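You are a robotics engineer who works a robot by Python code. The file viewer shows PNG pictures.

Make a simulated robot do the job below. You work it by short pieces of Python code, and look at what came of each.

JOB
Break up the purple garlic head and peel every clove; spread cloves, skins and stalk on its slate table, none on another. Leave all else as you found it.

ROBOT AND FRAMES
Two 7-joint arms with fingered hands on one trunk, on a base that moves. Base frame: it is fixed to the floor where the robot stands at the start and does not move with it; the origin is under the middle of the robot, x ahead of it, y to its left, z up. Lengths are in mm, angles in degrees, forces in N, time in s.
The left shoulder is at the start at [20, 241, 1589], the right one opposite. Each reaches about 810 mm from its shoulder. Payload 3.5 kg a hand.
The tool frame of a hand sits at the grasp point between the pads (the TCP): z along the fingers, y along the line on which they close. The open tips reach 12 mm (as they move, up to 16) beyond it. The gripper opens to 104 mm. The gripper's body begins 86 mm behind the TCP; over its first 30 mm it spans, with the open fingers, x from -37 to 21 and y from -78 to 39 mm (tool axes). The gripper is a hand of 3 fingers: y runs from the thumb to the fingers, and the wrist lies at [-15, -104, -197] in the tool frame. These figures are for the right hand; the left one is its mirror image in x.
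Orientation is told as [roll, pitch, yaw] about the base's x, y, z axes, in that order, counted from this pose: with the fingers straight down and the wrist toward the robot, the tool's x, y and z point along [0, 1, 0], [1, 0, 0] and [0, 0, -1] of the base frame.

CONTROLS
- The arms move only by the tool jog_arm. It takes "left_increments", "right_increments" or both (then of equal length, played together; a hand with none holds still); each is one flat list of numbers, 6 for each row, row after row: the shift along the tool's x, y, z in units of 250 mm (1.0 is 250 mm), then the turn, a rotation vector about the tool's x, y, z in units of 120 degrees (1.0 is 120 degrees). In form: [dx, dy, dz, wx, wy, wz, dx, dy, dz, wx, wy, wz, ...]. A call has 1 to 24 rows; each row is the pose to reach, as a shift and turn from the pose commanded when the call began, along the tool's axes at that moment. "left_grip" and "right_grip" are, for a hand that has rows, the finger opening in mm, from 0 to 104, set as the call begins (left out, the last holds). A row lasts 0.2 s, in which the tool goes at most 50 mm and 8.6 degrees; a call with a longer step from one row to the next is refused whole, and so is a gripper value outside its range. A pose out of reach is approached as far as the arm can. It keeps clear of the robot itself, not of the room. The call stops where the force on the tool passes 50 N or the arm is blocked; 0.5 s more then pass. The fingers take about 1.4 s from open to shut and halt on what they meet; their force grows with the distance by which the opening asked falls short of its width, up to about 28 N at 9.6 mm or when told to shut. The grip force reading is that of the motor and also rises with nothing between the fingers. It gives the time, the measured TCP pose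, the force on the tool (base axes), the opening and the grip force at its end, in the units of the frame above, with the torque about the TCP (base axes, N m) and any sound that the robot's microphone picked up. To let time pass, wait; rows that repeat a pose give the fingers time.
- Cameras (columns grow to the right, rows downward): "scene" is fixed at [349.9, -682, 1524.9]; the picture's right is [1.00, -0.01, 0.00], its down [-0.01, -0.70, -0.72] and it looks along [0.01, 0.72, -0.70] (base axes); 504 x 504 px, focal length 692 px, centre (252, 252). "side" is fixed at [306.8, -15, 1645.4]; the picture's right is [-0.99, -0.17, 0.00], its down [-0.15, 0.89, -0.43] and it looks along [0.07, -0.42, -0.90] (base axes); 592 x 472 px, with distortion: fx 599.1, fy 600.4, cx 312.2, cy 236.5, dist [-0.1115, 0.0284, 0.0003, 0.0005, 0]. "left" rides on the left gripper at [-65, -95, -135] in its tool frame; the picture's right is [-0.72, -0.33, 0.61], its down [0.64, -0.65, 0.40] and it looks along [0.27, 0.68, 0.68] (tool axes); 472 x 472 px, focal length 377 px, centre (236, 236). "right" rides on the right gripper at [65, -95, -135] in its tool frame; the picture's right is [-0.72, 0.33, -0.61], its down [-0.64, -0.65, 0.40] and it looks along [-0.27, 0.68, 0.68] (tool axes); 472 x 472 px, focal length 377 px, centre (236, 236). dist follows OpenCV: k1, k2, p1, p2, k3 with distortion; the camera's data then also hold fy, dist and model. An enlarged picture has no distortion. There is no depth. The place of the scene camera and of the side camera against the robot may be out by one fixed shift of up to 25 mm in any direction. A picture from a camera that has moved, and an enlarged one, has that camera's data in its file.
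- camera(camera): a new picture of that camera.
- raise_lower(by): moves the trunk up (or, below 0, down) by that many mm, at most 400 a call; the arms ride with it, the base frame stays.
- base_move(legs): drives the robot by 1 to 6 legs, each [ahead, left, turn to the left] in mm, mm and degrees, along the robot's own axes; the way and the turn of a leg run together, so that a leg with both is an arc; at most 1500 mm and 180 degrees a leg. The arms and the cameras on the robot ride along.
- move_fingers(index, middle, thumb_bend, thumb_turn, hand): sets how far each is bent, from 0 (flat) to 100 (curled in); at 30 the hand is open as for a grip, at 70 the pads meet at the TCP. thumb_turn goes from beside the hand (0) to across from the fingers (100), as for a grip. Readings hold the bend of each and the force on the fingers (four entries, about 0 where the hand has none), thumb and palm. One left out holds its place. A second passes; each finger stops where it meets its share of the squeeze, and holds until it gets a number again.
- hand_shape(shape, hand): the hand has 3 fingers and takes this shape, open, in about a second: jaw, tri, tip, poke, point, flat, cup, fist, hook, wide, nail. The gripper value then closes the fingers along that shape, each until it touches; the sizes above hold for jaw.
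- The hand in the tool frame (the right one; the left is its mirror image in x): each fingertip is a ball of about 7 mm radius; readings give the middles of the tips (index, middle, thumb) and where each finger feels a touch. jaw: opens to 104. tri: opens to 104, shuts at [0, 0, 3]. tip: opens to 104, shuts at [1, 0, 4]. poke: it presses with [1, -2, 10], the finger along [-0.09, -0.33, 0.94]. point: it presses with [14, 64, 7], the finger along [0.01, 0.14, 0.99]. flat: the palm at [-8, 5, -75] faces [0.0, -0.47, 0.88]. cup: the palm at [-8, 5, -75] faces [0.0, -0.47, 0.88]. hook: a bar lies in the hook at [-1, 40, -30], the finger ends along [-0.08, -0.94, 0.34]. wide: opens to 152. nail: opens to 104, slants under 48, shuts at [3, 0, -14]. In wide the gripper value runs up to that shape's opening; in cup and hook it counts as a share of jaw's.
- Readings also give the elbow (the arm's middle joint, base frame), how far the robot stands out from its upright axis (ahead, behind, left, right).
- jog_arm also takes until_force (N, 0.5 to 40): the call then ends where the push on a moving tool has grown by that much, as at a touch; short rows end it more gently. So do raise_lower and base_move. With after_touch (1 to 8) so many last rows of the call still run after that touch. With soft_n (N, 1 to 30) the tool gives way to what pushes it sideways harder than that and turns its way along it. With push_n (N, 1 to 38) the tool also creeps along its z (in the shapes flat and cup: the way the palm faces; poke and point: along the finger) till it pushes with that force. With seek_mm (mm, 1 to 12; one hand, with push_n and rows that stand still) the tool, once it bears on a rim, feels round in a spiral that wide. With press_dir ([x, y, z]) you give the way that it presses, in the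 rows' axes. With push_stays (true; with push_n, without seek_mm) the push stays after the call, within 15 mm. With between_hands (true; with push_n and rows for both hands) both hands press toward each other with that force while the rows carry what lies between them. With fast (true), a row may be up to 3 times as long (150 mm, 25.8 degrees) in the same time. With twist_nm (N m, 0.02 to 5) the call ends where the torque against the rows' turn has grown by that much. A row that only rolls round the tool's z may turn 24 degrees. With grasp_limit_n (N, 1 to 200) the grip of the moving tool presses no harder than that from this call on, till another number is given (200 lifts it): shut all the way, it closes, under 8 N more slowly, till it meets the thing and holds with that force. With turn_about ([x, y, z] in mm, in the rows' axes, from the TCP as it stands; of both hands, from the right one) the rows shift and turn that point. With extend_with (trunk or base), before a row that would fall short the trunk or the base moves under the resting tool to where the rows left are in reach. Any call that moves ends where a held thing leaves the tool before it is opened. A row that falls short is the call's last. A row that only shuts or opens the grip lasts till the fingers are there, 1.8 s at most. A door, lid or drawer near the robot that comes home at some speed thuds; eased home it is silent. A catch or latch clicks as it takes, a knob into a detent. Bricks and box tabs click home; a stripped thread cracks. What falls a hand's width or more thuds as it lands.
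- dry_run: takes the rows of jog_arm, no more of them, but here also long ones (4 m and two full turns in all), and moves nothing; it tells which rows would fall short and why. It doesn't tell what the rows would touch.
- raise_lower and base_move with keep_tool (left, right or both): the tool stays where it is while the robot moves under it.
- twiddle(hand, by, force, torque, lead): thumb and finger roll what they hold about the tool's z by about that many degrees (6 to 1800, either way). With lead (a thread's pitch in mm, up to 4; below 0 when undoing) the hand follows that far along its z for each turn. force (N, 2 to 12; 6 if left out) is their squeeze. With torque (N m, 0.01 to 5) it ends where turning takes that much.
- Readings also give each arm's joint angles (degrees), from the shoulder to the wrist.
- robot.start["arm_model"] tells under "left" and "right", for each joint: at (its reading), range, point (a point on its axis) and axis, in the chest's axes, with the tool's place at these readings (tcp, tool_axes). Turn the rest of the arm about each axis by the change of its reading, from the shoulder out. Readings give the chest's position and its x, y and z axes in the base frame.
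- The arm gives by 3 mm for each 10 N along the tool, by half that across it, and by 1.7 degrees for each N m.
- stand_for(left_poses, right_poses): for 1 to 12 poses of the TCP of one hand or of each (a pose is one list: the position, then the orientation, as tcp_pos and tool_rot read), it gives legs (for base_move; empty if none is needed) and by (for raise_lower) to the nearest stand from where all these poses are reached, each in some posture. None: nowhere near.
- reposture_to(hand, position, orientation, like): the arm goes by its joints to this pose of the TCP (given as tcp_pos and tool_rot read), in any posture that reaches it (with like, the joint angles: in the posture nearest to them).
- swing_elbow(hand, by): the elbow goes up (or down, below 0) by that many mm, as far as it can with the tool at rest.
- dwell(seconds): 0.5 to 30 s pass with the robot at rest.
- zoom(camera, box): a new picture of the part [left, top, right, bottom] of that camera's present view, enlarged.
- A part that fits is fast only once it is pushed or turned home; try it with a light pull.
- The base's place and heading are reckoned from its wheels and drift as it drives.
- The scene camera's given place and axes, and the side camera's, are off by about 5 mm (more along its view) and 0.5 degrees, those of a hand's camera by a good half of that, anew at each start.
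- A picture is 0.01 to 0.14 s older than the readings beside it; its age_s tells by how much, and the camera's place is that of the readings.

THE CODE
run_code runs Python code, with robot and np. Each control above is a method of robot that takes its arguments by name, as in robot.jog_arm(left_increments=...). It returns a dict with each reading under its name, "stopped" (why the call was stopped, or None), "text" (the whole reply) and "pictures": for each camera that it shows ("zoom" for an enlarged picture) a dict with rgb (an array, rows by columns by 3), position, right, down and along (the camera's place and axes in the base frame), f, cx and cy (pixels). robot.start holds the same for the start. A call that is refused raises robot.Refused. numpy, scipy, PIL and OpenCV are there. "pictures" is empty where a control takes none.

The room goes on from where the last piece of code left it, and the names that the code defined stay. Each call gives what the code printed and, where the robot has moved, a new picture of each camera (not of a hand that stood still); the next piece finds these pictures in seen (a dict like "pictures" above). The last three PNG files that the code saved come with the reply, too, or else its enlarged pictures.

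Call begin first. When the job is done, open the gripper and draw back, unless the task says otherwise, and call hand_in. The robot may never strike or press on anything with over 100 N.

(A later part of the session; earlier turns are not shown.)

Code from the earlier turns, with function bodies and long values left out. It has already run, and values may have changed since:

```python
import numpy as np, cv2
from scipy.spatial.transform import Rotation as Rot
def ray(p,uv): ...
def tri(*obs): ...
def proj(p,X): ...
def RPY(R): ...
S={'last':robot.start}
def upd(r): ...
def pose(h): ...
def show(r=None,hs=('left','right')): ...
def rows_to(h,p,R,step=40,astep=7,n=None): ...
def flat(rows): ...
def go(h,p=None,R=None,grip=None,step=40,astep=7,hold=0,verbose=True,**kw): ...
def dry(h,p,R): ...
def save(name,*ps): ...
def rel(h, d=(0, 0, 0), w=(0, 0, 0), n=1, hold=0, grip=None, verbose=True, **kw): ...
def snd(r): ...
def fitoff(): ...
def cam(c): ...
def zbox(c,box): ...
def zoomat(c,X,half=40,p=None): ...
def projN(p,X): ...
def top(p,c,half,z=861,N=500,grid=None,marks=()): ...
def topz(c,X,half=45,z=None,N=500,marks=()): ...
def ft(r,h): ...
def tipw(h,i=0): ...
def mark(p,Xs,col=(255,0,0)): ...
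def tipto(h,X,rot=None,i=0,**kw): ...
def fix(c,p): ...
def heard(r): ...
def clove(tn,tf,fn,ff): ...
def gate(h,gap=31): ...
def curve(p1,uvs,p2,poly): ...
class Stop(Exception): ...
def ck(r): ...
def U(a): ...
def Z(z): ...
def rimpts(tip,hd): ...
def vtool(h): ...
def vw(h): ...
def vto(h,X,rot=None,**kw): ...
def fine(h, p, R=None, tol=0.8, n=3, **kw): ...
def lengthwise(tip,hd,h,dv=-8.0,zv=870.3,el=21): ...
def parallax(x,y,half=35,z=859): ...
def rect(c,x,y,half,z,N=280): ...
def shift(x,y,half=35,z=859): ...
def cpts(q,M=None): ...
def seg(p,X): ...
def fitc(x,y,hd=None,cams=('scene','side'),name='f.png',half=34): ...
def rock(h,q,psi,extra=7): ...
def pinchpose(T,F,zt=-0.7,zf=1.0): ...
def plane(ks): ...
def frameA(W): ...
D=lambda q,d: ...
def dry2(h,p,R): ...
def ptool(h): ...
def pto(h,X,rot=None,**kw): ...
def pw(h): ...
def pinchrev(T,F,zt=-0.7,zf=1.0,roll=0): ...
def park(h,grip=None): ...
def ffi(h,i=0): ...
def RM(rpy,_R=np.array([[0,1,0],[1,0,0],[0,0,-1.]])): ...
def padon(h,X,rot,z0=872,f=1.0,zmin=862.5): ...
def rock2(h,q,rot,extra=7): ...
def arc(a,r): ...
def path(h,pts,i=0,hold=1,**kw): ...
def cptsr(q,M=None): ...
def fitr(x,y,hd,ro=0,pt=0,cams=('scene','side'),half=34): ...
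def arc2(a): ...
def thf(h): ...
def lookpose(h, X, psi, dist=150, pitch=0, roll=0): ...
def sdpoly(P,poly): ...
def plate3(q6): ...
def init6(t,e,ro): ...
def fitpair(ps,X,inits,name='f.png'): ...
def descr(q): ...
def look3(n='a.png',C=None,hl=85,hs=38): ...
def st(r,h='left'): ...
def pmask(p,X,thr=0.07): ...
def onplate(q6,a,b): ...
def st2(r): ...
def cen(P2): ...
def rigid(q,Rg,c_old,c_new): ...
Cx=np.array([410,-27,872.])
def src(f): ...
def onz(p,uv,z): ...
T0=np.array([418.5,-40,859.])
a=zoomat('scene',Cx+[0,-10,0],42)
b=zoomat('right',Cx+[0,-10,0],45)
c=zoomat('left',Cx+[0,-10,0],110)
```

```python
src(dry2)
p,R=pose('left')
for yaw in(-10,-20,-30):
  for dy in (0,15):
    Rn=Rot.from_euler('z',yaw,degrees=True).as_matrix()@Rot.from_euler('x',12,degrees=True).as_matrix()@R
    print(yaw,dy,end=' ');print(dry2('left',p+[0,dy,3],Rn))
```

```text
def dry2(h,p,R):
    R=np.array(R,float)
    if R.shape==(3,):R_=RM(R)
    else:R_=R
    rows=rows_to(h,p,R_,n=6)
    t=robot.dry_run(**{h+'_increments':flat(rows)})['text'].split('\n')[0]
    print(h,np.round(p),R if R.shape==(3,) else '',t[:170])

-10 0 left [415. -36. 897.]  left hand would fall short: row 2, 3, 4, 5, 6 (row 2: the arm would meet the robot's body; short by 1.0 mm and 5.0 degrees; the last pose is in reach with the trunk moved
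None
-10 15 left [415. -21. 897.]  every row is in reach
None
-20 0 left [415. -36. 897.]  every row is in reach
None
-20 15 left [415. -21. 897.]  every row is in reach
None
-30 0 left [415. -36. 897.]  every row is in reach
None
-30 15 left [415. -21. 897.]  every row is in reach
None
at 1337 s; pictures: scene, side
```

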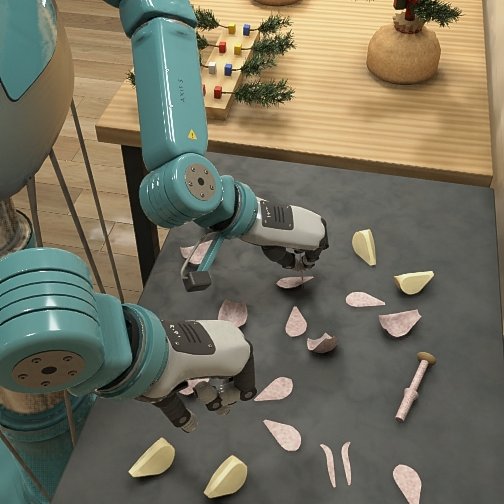

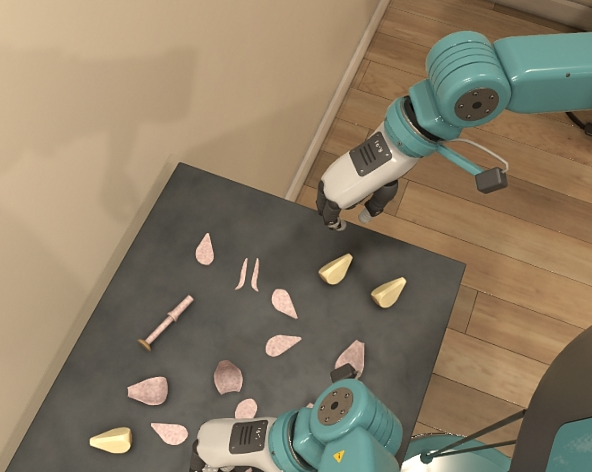

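```python
p,R=pose('left')
Rn=Rot.from_euler('z',-10,degrees=True).as_matrix()@R
r=go('left',p+[0,0,3],R,grip=0,grasp_limit_n=2,step=2,verbose=False);st(r)
r=go('left',p+[0,18,3],Rn,step=4,astep=2.5,verbose=False);st(r)
Rn=Rot.from_euler('z',-10,degrees=True).as_matrix()@Rot.from_euler('x',11,degrees=True).as_matrix()@R
r=go('left',p+[0,18,4],Rn,step=4,astep=2.5,hold=2,verbose=False);st(r);show(r,'left')
r=rel('left',(0,0,-6),n=12,until_force=1.2,verbose=False);st(r)
Cx=pw('left')+[-5,0,-18]
a=zoomat('scene',Cx,42);b=zoomat('right',Cx,45);c=zoomat('left',Cx,110)
save('a.png',a,b,c)
```

```text
[414.4 -35.7 893.1] F [-0.3, -0.5, 1.0] ff 2.6 2.6 open 0.0 None 
[415.7 -17.8 893.4] F [0.2, -0.7, 0.3] ff 2.6 2.6 open 0.0 None 
[415.4 -16.4 894.5] F [0.3, -0.1, 0.4] ff 2.8 2.9 open 0.0 None 
t 1340.4 stopped None {}
  left p [415.3, -17.1, 898.3] rot [30.8, -11.9, -11.1] F [0.3, -0.1, 0.4] T [0.02, 0.01, 0.02] open 0.0 gf 1.5 ff [2.8, 0.1, 0.1, 0.1, 2.9, 0.1]
[415.5 -17.3 891.5] F [0.2, 0.1, 0.6] ff 2.9 2.8 open 0.0 None stopped in row 9 (left hand): the force on the tool changed
at 1343 s; pictures: scene, left, side, a.png
```

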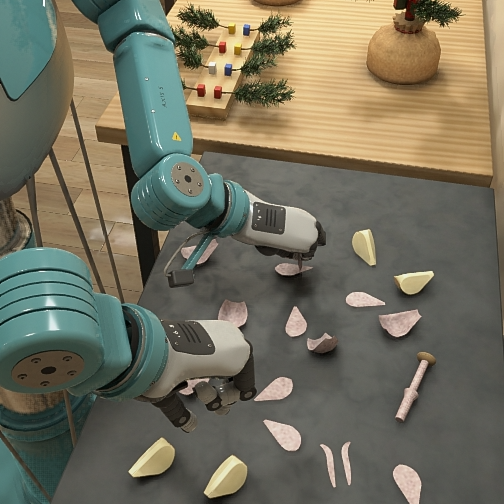

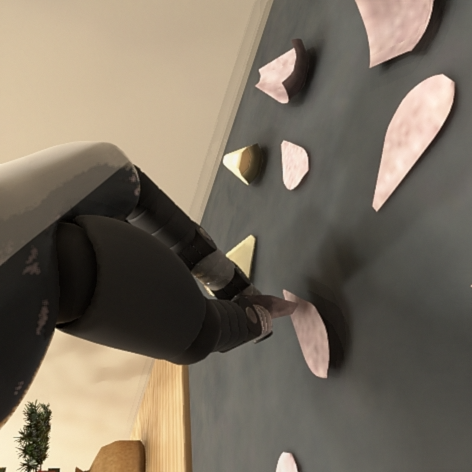

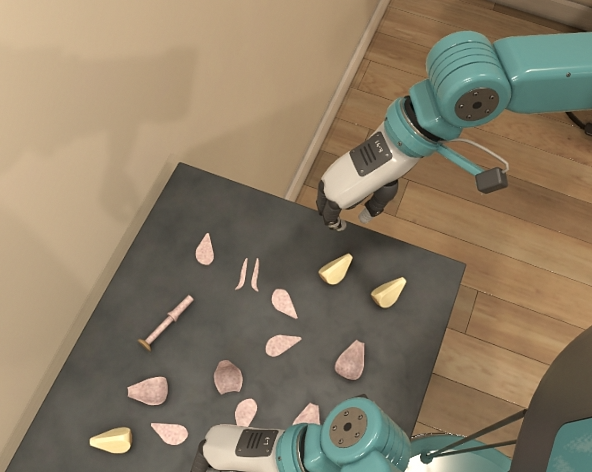

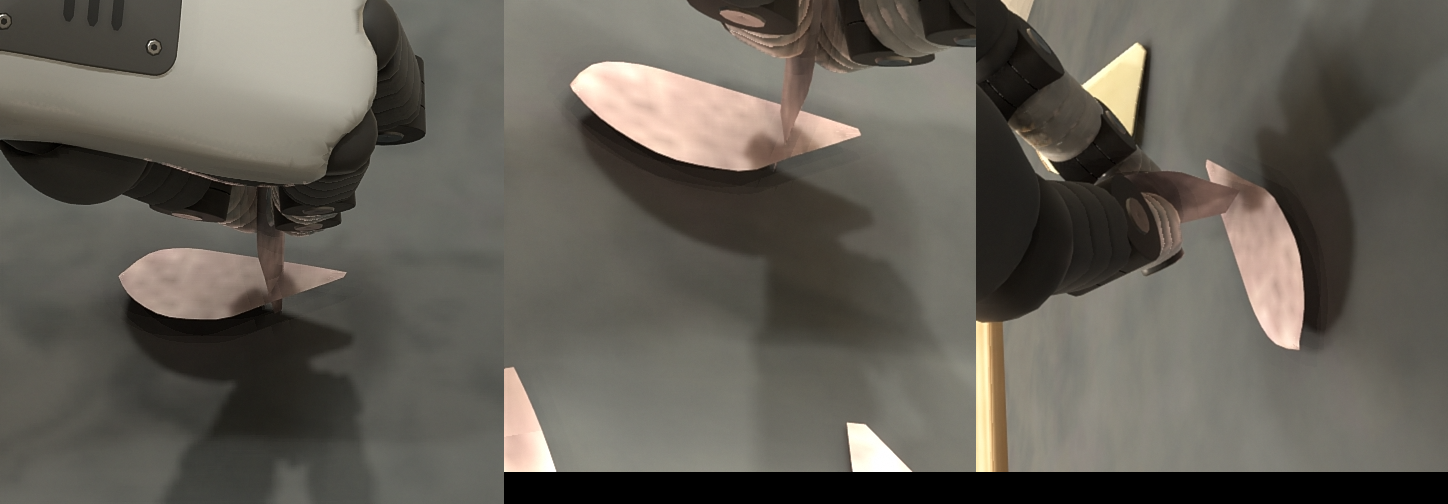

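```python
print('Btip',tri((a,(346,274)),(b,(356,133)),(c,(233,162))))
print('Bend',tri((a,(120,276)),(b,(67,85)),(c,(323,349))))
print('entry',tri((a,(270,298)),(b,(281,143)),(c,(264,190))))
r=rel('left',(0,0,-3),n=8,hold=2,until_force=2,verbose=False);st(r)
r=upd(robot.dwell(seconds=1));st(r)
a=zoomat('scene',Cx,30);b=zoomat('right',Cx,30);c=zoomat('left',Cx,80)
save('a.png',a,b,c)
```

```text
Btip (array([430.9, -22.8, 871. ]), array([1.4, 1.3, 1.1]))
Bend (array([381.5, -16.7, 865.8]), array([0.6, 1.2, 0.8]))
entry (array([413.7, -28.4, 870.8]), array([0.6, 1. , 0.7]))
[415.1 -17.4 891.1] F [-0.9, 0.0, 1.8] ff 3.0 2.9 open 0.0 None stopped in row 4 (left hand): the force on the tool changed 
[415.1 -17.4 891.1] F [-0.7, 0.6, 1.1] ff 3.0 2.9 open 0.0 None
at 1345 s; pictures: scene, side, a.png
```

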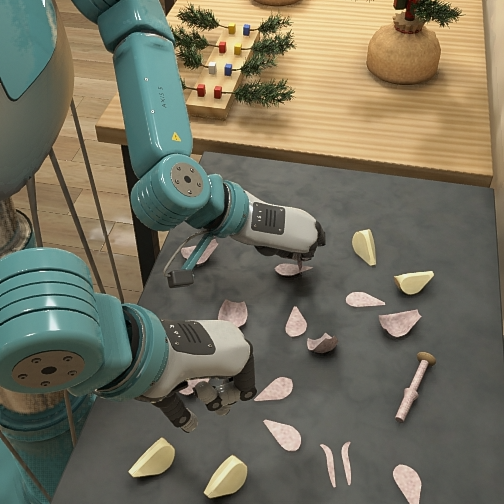

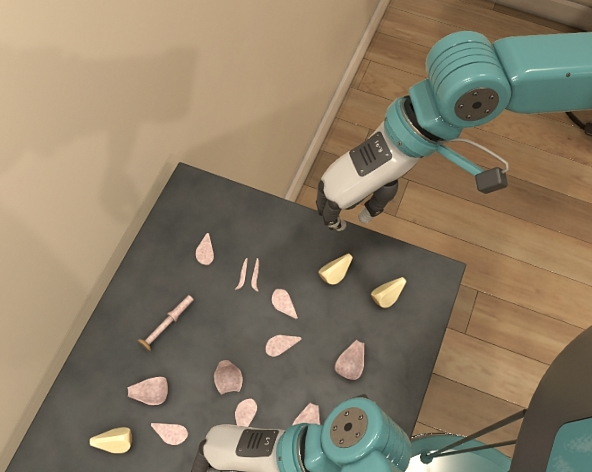

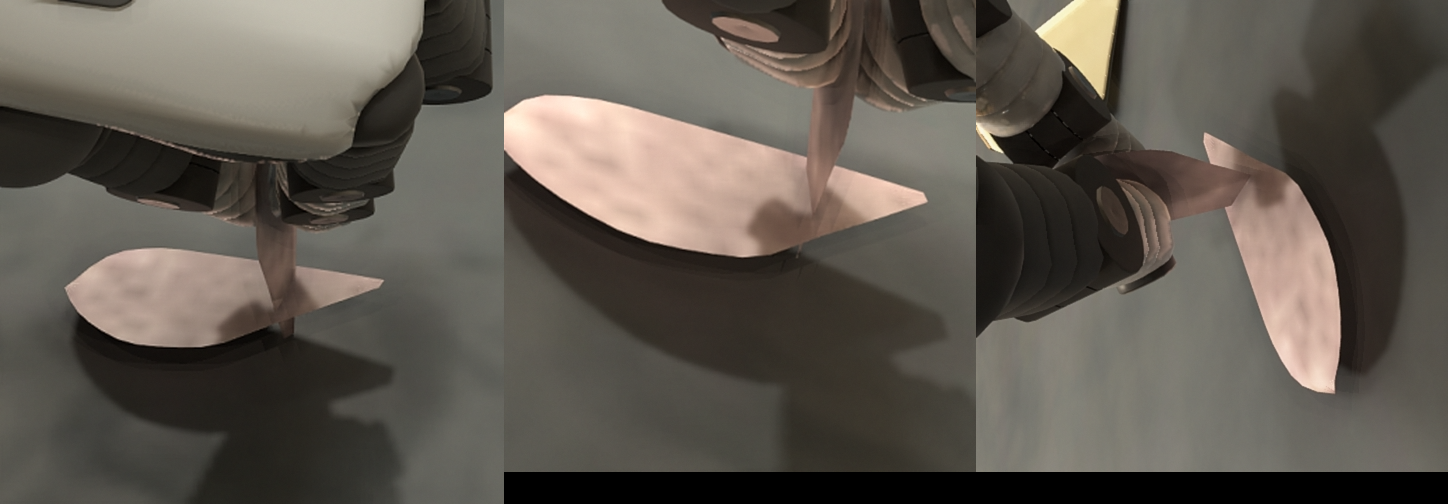

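```python
r=pto('left',[415.3,-22,890.6],step=1.0,hold=1,grip=0,grasp_limit_n=1,verbose=False);st(r)
for z in(887,884,881):
    r=pto('left',[415.3,-22.3,z],step=0.8,hold=1,until_force=6,verbose=False);st(r)
    if z in(887,881):
        a=zoomat('scene',Cx+[0,-3,0],30);b=zoomat('right',Cx+[0,-3,0],36);c=zoomat('left',Cx,80)
        save('a%d.png'%z,a,b,c)
    if r['stopped']:break
```

```text
[413.7 -19.3 889.9] F [0.1, 0.7, 3.3] ff 3.8 4.0 open 0.0 None 
[415.1 -22.4 889.5] F [0.7, -0.2, 2.2] ff 3.5 3.6 open 0.0 None 
[415.1 -22.4 889.5] F [-1.1, -0.8, 1.4] ff 3.7 3.6 open 0.0 None 
[415.1 -22.4 889.5] F [0.3, 0.1, 2.2] ff 3.5 3.6 open 0.0 None
at 1351 s; pictures: scene, left, side, a887.png, a881.png
```

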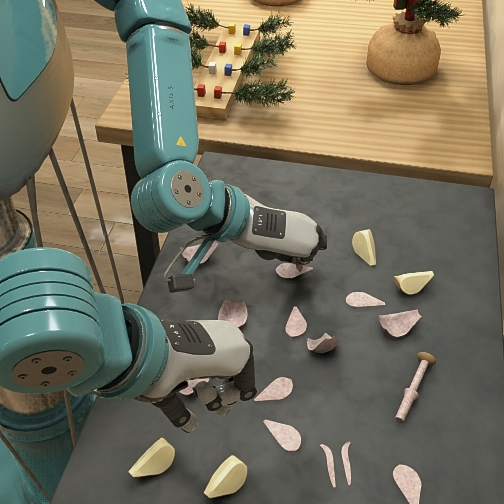

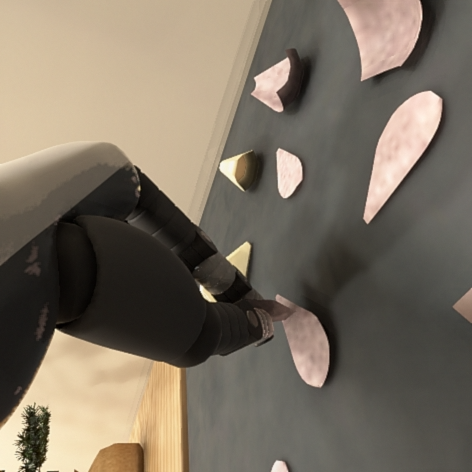

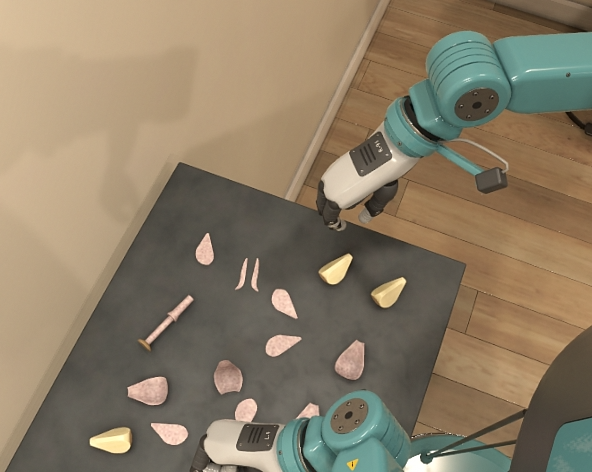

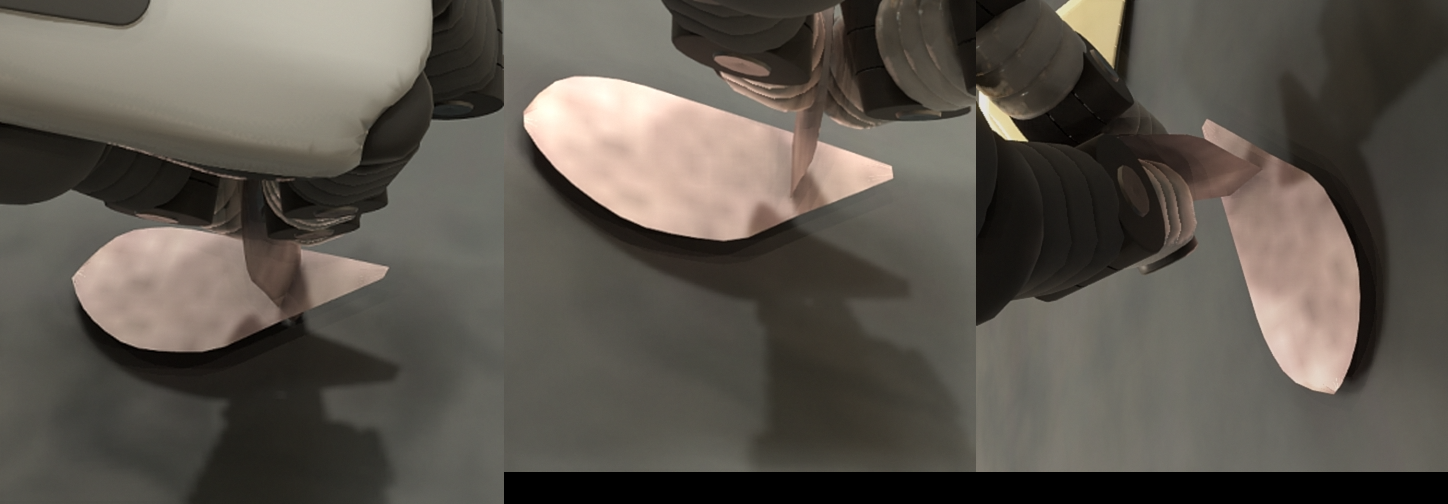

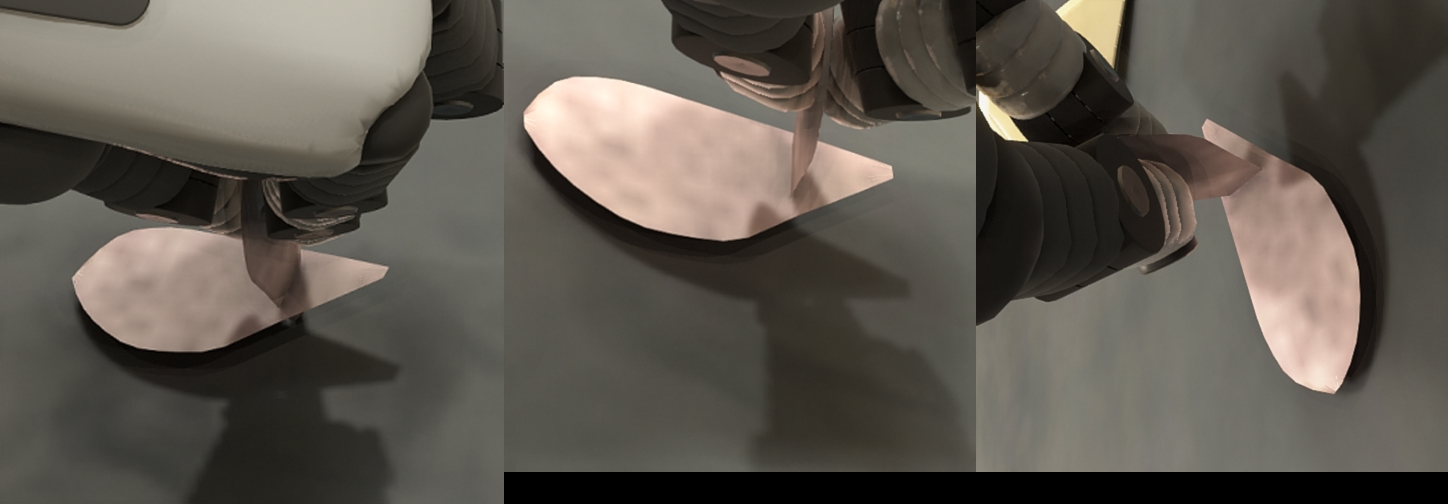

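```python
print([l for l in S['last']['text'].split('\n') if 'reach' in l or 'short' in l])
print(S['last']['left_tcp_pos'],S['last']['left_tool_rot'],pose('left')[0])
r=rel('left',(0,0,0),n=1,hold=4,grip=9,verbose=False);st(r)
a=zoomat('scene',Cx+[0,-3,0],30);b=zoomat('right',Cx+[0,-3,0],36);c=zoomat('left',Cx,80)
save('a.png',a,b,c)
```

```text
["left hand out of reach, approached as far as the arm can: row 4 (row 4: the arm would meet the robot's body; short by 3.0 mm and 0.0 degrees)"]
[416.7, -24.3, 893.9] [30.8, -11.8, -11.0] [416.7 -24.3 893.9]
[417.6 -22.7 889.9] F [-0.2, 0.1, 0.5] ff 0.0 0.0 open 8.2 None
at 1353 s; pictures: scene, left, side, a.png
```

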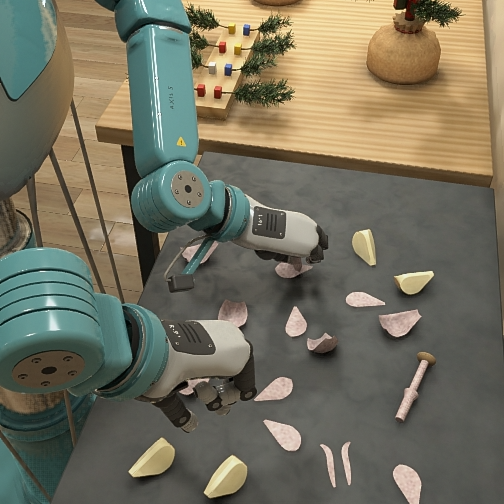

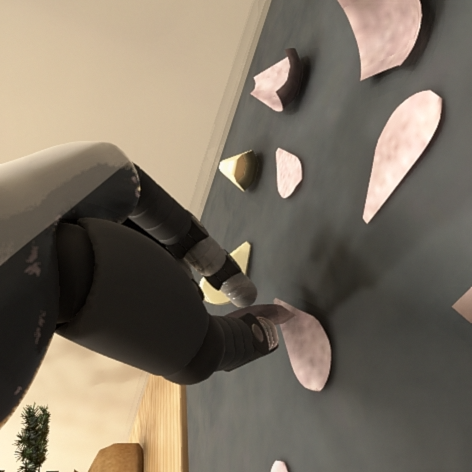

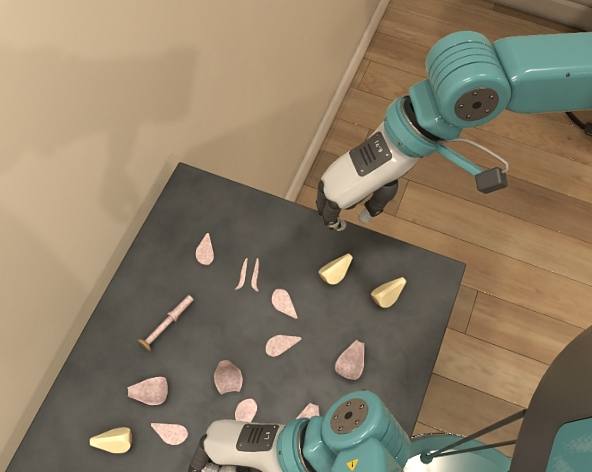

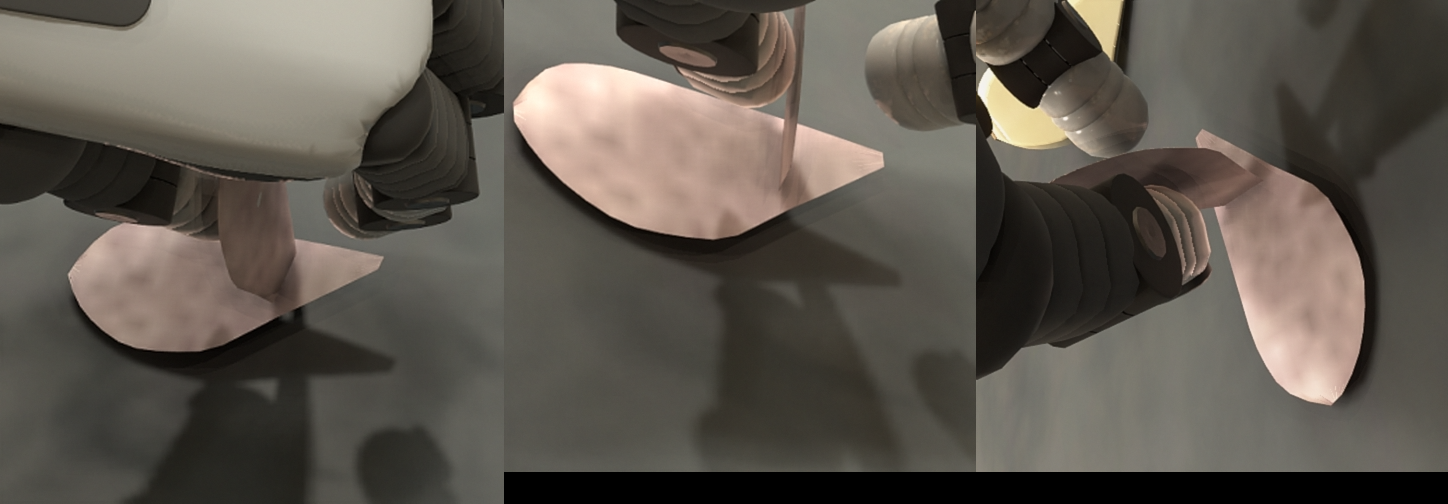

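```python
r=rel('left',(-2,0,0),n=2,hold=4,grip=34,verbose=False);st(r)
r=pto('left',[413,-22,935],[15,-12,-11],step=6,astep=3,hold=2,verbose=False);st(r)
Cx=np.array([408,-24,878.])
a=zoomat('scene',Cx,30);b=zoomat('right',Cx,40);c=zoomat('left',Cx,80)
save('a.png',a,b,c)
```

```text
[414.3 -21.8 888.8] F [-0.8, -0.1, -0.4] ff 0.0 0.0 open 30.7 None 
[412.9 -21.9 935.3] F [0.5, 0.0, -1.1] ff 0.0 0.0 open 30.7 None
at 1357 s; pictures: scene, left, side, a.png
```

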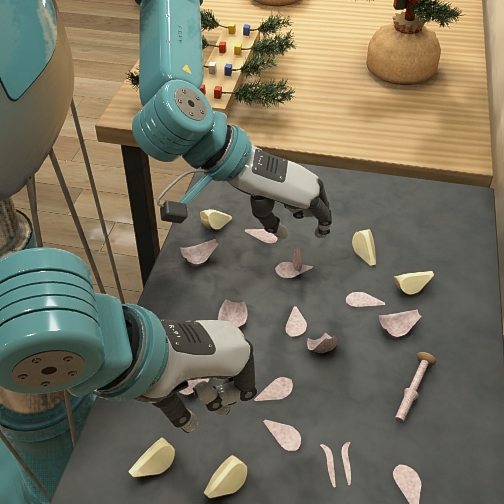

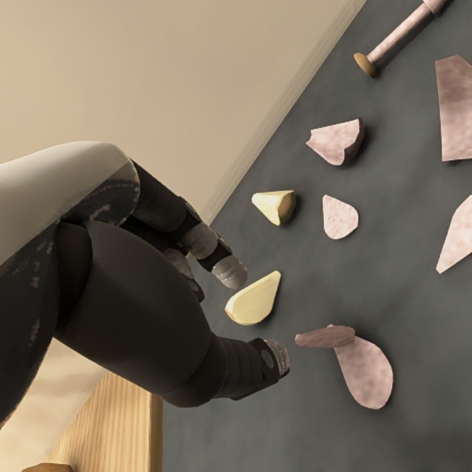

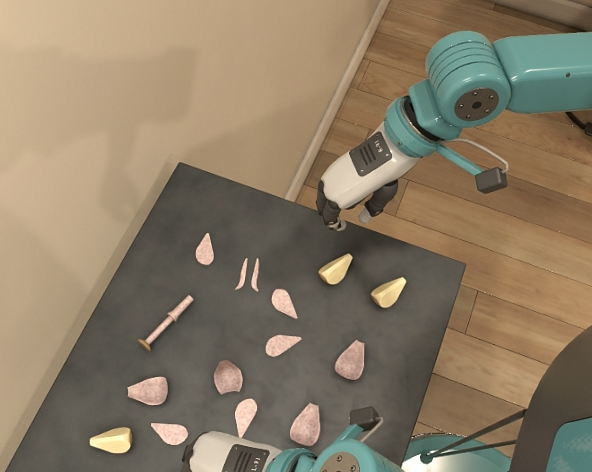

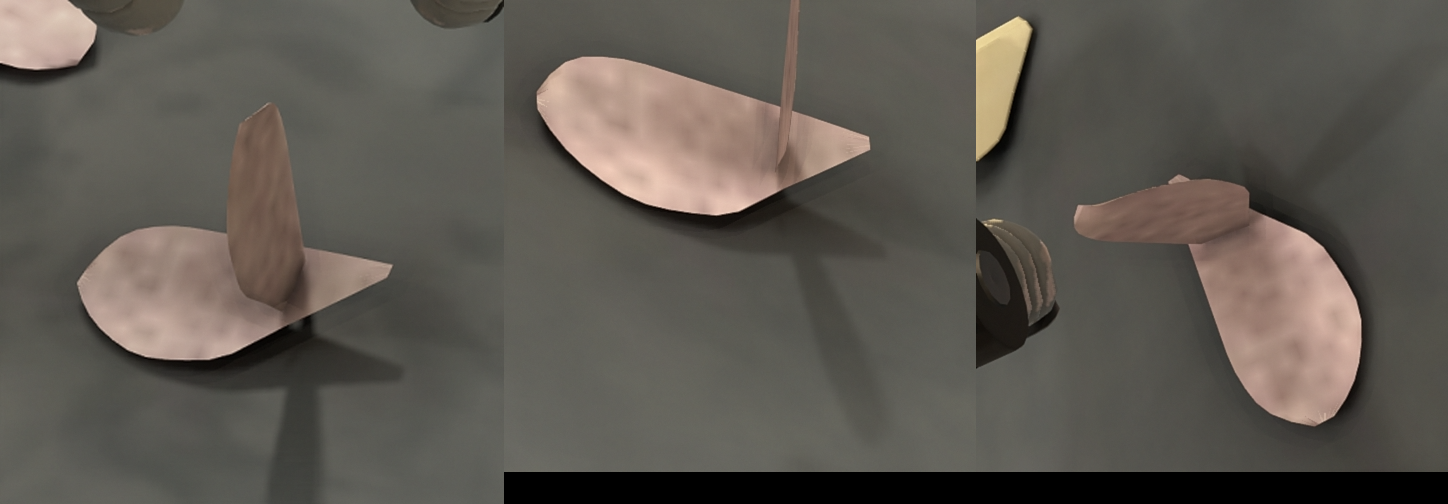

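```python
def mk6(t,e,ey):
    t=np.array(t,float);x=np.array(e,float)-t;x/=np.linalg.norm(x);y=np.array(ey,float);y-=x*(x@y);y/=np.linalg.norm(y)
    return np.r_[t,Rot.from_matrix(np.stack([x,y,np.cross(x,y)],1)).as_rotvec()]
b=zoomat('right',Cx,52)
print('Btip',tri((a,(390,268)),(c,(203,177))),'Bend',tri((a,(78,284)),(c,(342,425))),'Aend',tri((a,(272,103)),(c,(100,215))))
qB=mk6([431,-23,872],[381,-16,862],[0.1,0.9,0.4])
ins=[np.r_[mk6([417,-20,859],[407,-30,908],[0.2,1,0.2]),qB],np.r_[mk6([417,-18,859],[407,-36,906],[0.2,1,0.3]),qB]]
qq=fitpair([a,b,c],np.array([405,-24,868.]),ins,'f.png');print(qq)
```

```text
Btip (array([429.6, -21.4, 871.7]), array([0.9, 0.9])) Bend (array([382.1, -11.1, 860.1]), array([0.8, 0.8])) Aend (array([410. , -18.5, 905.6]), array([0.3, 0.3]))
rms 0.32 offs [2.2 2.2 0.9 1.8]
P tip [418.1 -20.  861.4] ex [-0.26, -0.13, 0.96] ey [0.36, 0.91, 0.22] n [-0.9, 0.4, -0.19] zmin 861.4 zmax 909.7 cross at 9.8 [415.6 -21.3 870.7] seam in plate [0.01, 1.0, 0.0]
Q tip [430.3 -22.2 874.2] ex [-0.97, 0.13, -0.22] ey [0.09, 0.98, 0.18] n [0.24, 0.15, -0.96] zmin 862.5 zmax 874.3 cross at 14.8 [415.9 -20.3 871. ] seam in plate [-0.27, 0.96, -0.0]
seam dir [0.35, 0.91, 0.23] angle 88.11849728097044
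[418.1 -20.  861.4  -0.2  -1.8  -0.5 430.3 -22.2 874.2   0.2   2.9   0.2   2.2   2.2   0.9   1.8]
at 1357 s; pictures: f.png
```

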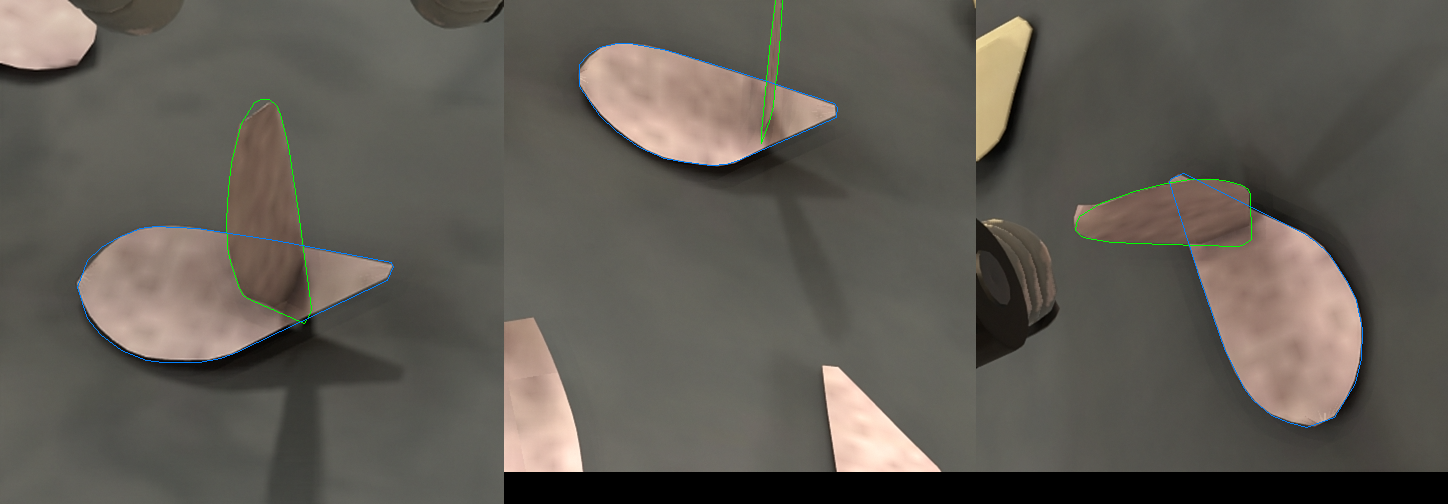

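```python
Jc=np.array([415.7,-21,869.]);nB=np.array([-0.24,-0.15,0.96])
rotP=[8,-10,-24]
r=pto('left',Jc+nB*62,rotP,grip=16,step=6,astep=3,hold=3,verbose=False);st(r)
r=pto('left',Jc+nB*40,rotP,step=3,hold=1,until_force=3,verbose=False);st(r)
r=pto('left',Jc+nB*14,rotP,step=3,hold=2,until_force=3,verbose=False);st(r);print([l for l in r['text'].split('\n') if 'short' in l])
Cx=np.array([410,-22,874.])
a=zoomat('scene',Cx,30);b=zoomat('right',Cx,40);c=zoomat('left',Cx,80)
save('a.png',a,b,c)
```

```text
[401.3 -32.1 929. ] F [0.3, -0.6, 1.0] ff 0.0 0.0 open 17.5 None 
[406.2 -25.4 907.5] F [0.7, 0.4, -0.2] ff 0.0 0.0 open 17.5 None 
[413.4 -24.9 883. ] F [-0.4, -0.7, 0.1] ff 0.1 0.0 open 17.5 None 
[]
at 1363 s; pictures: scene, left, side, a.png
```

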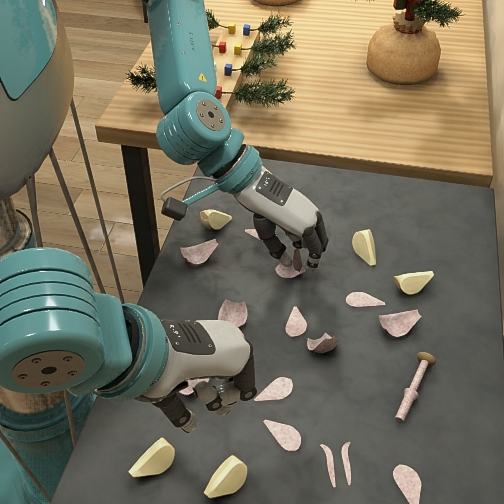

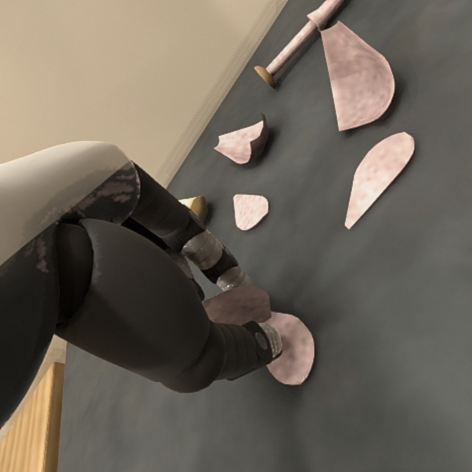

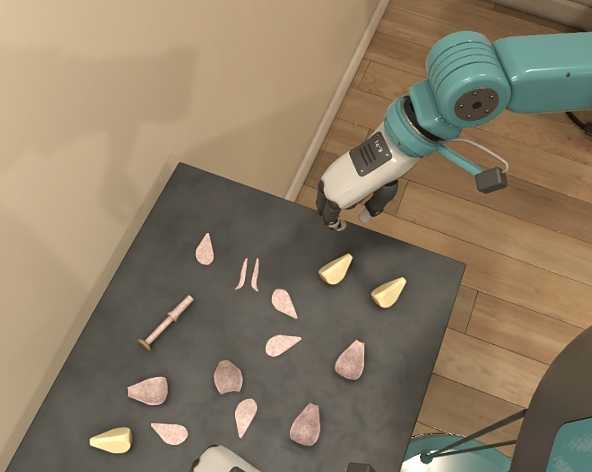

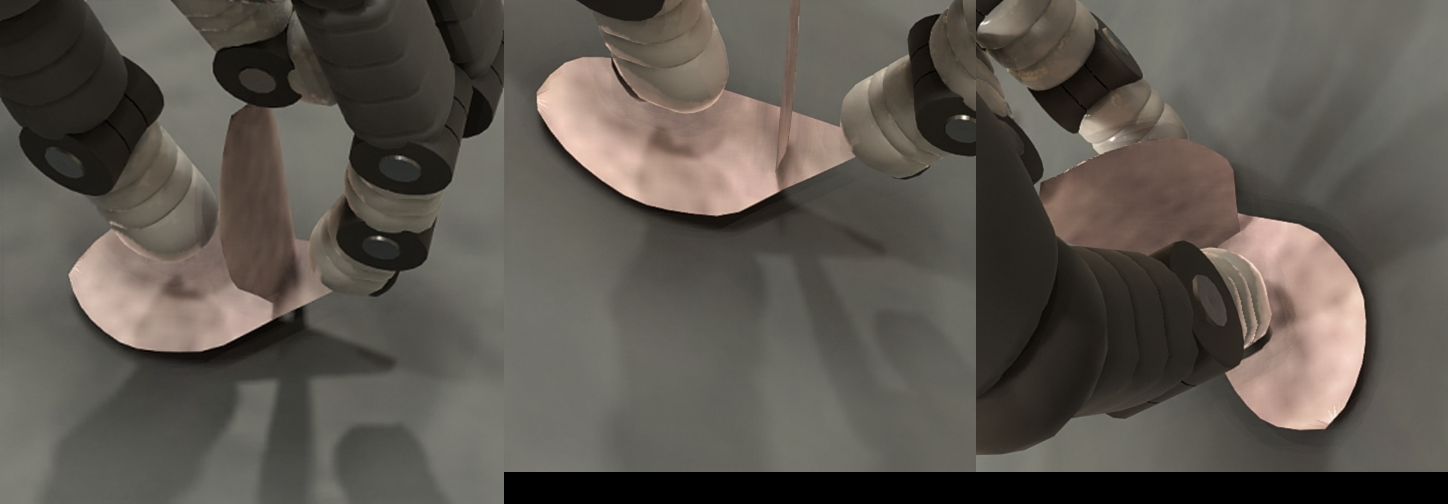

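```python
r=rel('left',(-0.8,2.0,-2),n=2,hold=3,grip=4,verbose=False);st(r)
r=rel('left',-nB*8,n=14,until_force=3,verbose=False);st(r);print(r['left_touch'],r['left_fingertips'])
a=zoomat('scene',Cx,30);b=zoomat('right',Cx,40);c=zoomat('left',Cx,80)
save('a.png',a,b,c)
```

```text
[412.  -22.7 880.5] F [0.3, -0.7, -0.7] ff 0.1 0.1 open 4.4 None 
[410.7 -22.  877.5] F [-0.2, 0.2, 1.2] ff 0.1 0.5 open 4.6 None stopped in row 10 (left hand): the force on the tool changed
[None, [4.1, 14.3, -27.9], [6.5, -12.7, 10.7]] [[-1.3, 9.2, 4.2], [9.0, -3.7, -47.7], [-0.8, -10.0, 3.0]]
at 1367 s; pictures: scene, left, side, a.png
```

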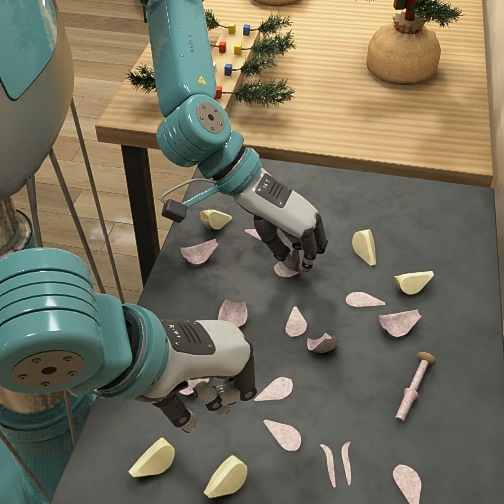

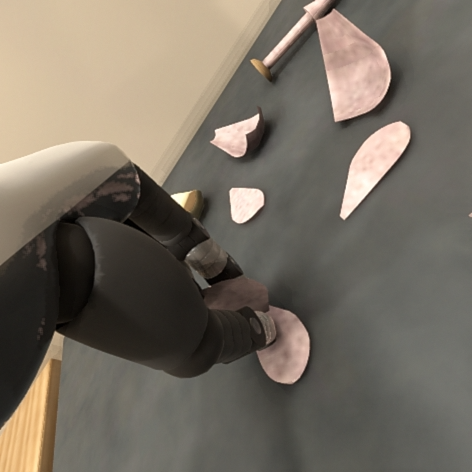

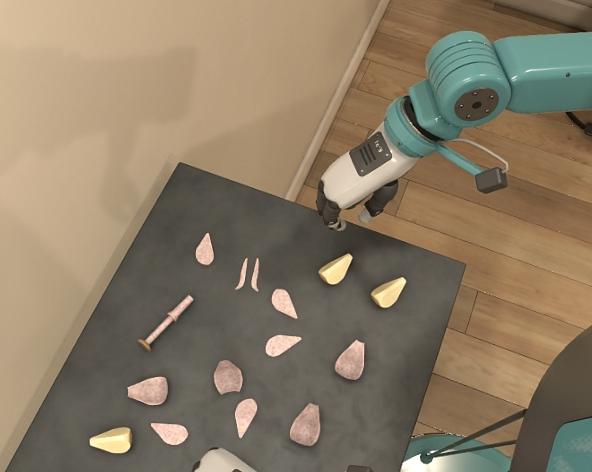

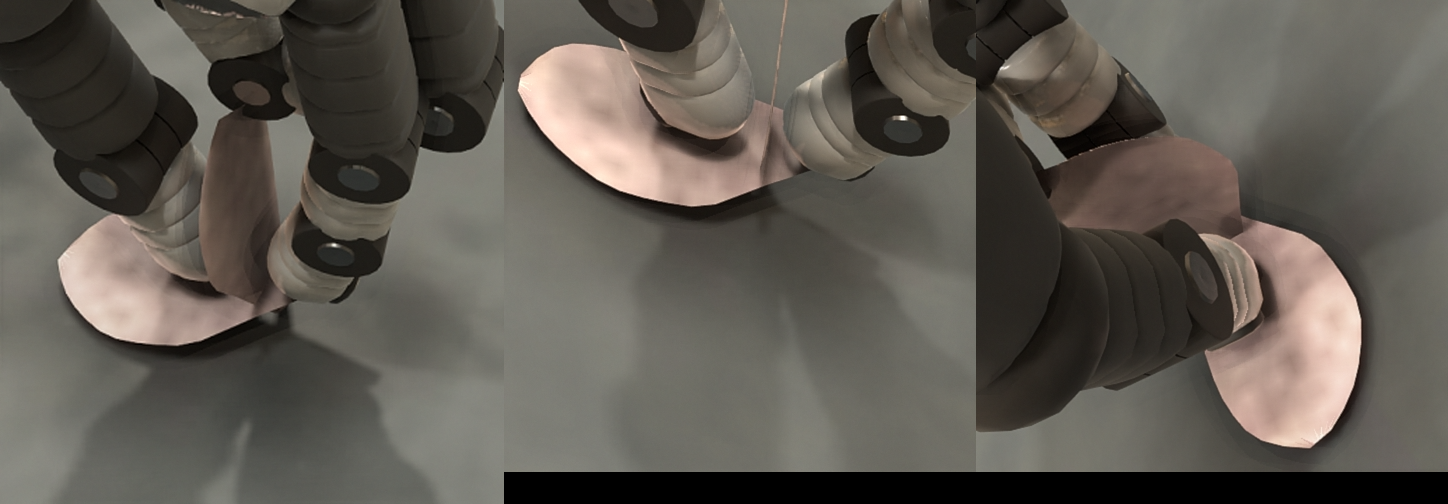

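```python
r=rel('left',nB*6,n=3,hold=2,grip=16,verbose=False);st(r)
r=rel('left',nB*62,n=8,hold=1,verbose=False);st(r)
r=upd(robot.move_fingers(hand='left',middle=20));print(r['left_bend'],r['left_fingertips'],r['left_opening'],r['left_shape'])
a=zoomat('scene',Cx,30);b=zoomat('right',Cx,52);c=zoomat('left',Cx,80)
qq=fitpair([a,b,c],np.array([403,-22,868.]),[qq[:12]],'f.png')
```

```text
[409.  -21.9 882. ] F [0.5, 0.7, -0.4] ff 0.0 0.0 open 15.1 None 
[395.3 -31.6 942.3] F [-0.5, 0.1, 0.1] ff 0.0 0.1 open 15.1 None 
[63.0, 92.0, 65.0, 100.0] [[-0.7, 15.2, 3.4], [9.2, -3.9, -44.3], [0.4, -16.7, 3.1]] 15.9 fingers
rms 0.54 offs [ 2.2  2.3 -0.5  1.5]
P tip [415.4 -20.8 861.5] ex [-0.29, -0.11, 0.95] ey [0.46, 0.86, 0.24] n [-0.84, 0.5, -0.2] zmin 861.5 zmax 909.7 cross at 10.5 [412.4 -21.9 871.5] seam in plate [0.04, 1.0, -0.0]
Q tip [427.  -24.5 875.5] ex [-0.94, 0.24, -0.25] ey [0.19, 0.96, 0.21] n [0.29, 0.15, -0.95] zmin 862.1 zmax 875.6 cross at 14.9 [413.  -20.9 871.8] seam in plate [-0.28, 0.96, -0.0]
seam dir [0.45, 0.85, 0.27] angle 88.92546630517926
at 1371 s; pictures: scene, left, side, f.png
```

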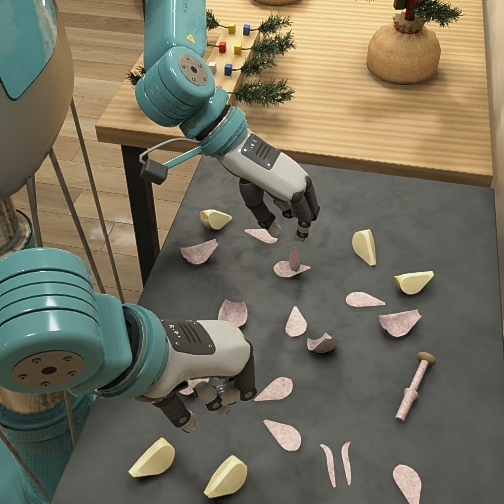

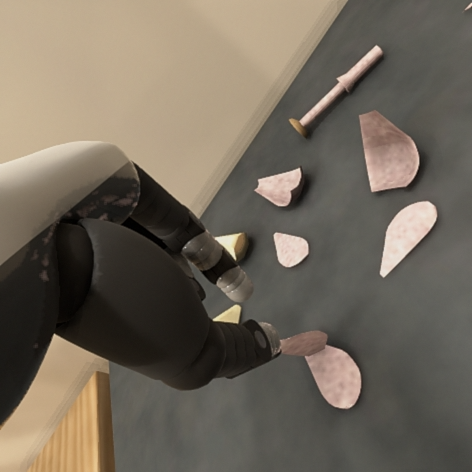

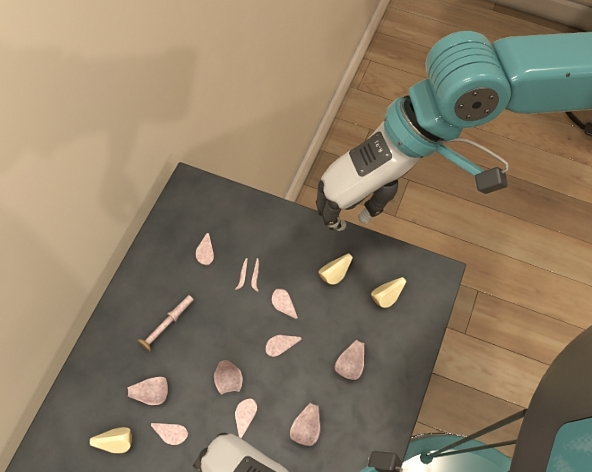

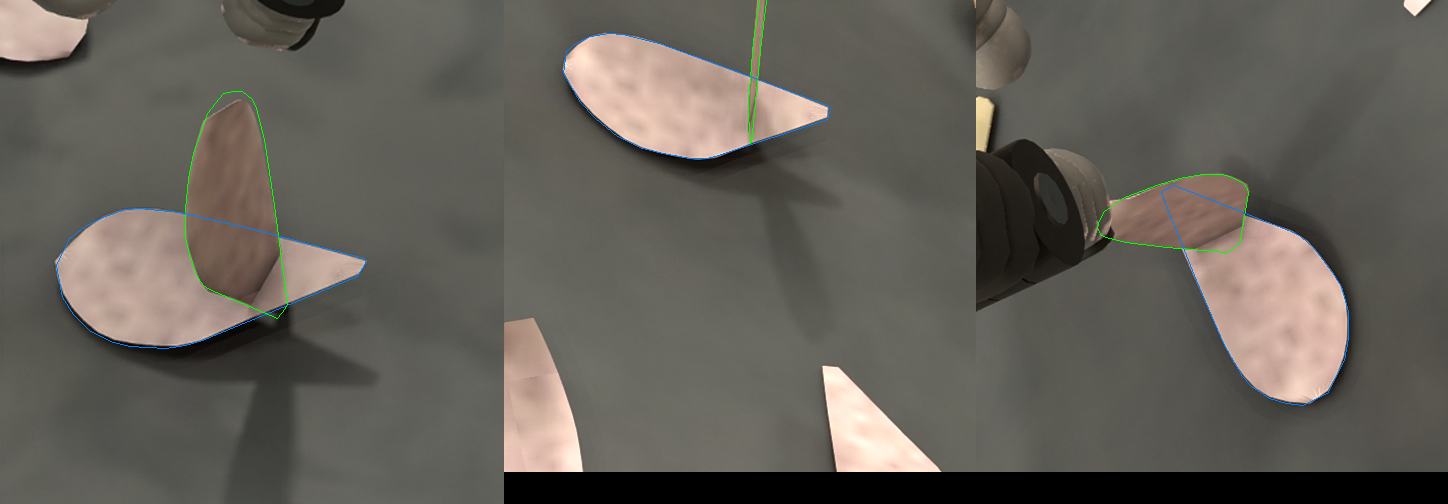

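```python
r=rel('left',(0,0,25),n=3,verbose=False)
r=upd(robot.hand_shape(shape='jaw',hand='left'));print(r['left_bend'],r['left_fingertips'])
r=upd(robot.move_fingers(hand='left',middle=10));print(r['left_bend'],r['left_fingertips'])
r=upd(robot.move_fingers(hand='left',index=64,thumb_bend=64));print(r['left_bend'],r['left_fingertips'])
r=upd(robot.dwell(seconds=0.7));print(r['left_bend'],r['left_fingertips'])
print(tipw('left',1))
```

```text
[32.0, 35.0, 34.0, 98.0] [[-5.9, 58.0, 3.0], [11.2, 52.2, 4.3], [-0.3, -58.0, 2.1]]
[31.0, 29.0, 35.0, 97.0] [[-5.9, 58.0, 3.0], [11.1, 62.2, 2.8], [-0.4, -58.5, 1.5]]
[34.0, 25.0, 32.0, 97.0] [[-9.2, 52.1, 4.2], [12.0, 67.5, 2.7], [-1.7, -51.6, 4.3]]
[40.0, 23.0, 36.0, 97.0] [[-8.0, 40.2, 7.2], [11.1, 71.2, 1.3], [-2.2, -42.3, 4.8]]
[462.9 -49.4 983.2]
at 1376 s; pictures: scene, left, side
```

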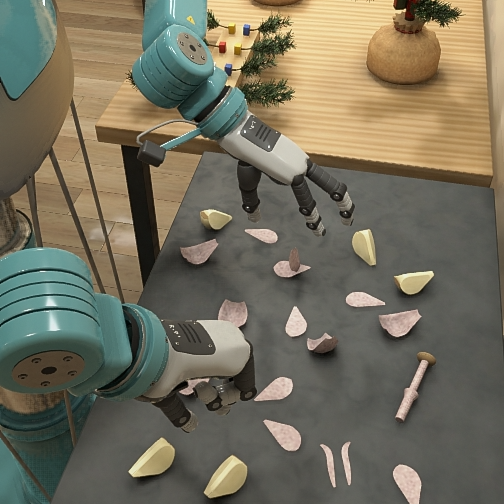

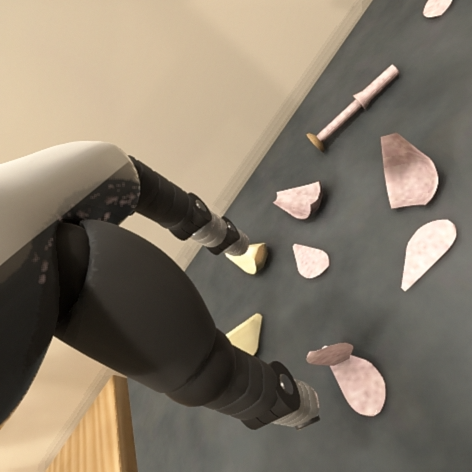

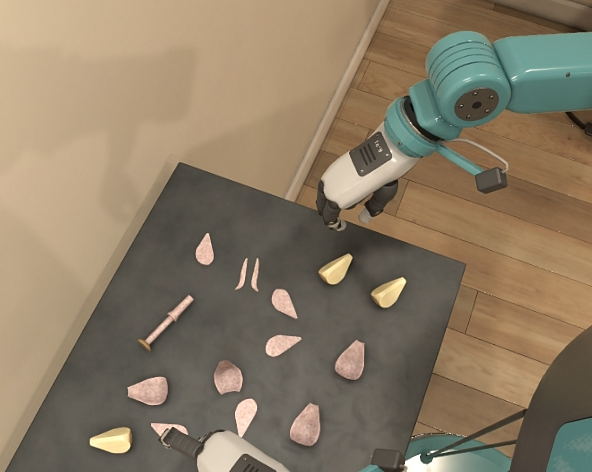

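```python
r=rel('left',(0,0,0),n=1,hold=1,grasp_limit_n=200,verbose=False);print(r['left_bend'],r['left_fingertips'],r['left_shape'])
r=upd(robot.move_fingers(hand='left',index=64,thumb_bend=64,middle=10));print(r['left_bend'],r['left_fingertips'])
r=upd(robot.dwell(seconds=1.5));print(r['left_bend'],r['left_fingertips'])
```

```text
[54.0, 10.0, 47.0, 98.0] [[-6.5, 23.5, 7.0], [11.1, 92.4, -7.1], [-5.9, -16.7, 2.4]] fingers
[64.0, 10.0, 47.0, 98.0] [[-6.4, 15.1, 3.7], [11.1, 92.4, -7.1], [-5.9, -16.7, 2.4]]
[64.0, 10.0, 47.0, 98.0] [[-6.4, 15.1, 3.7], [11.1, 92.4, -7.1], [-5.9, -16.7, 2.4]]
at 1379 s; pictures: scene, left, side
```

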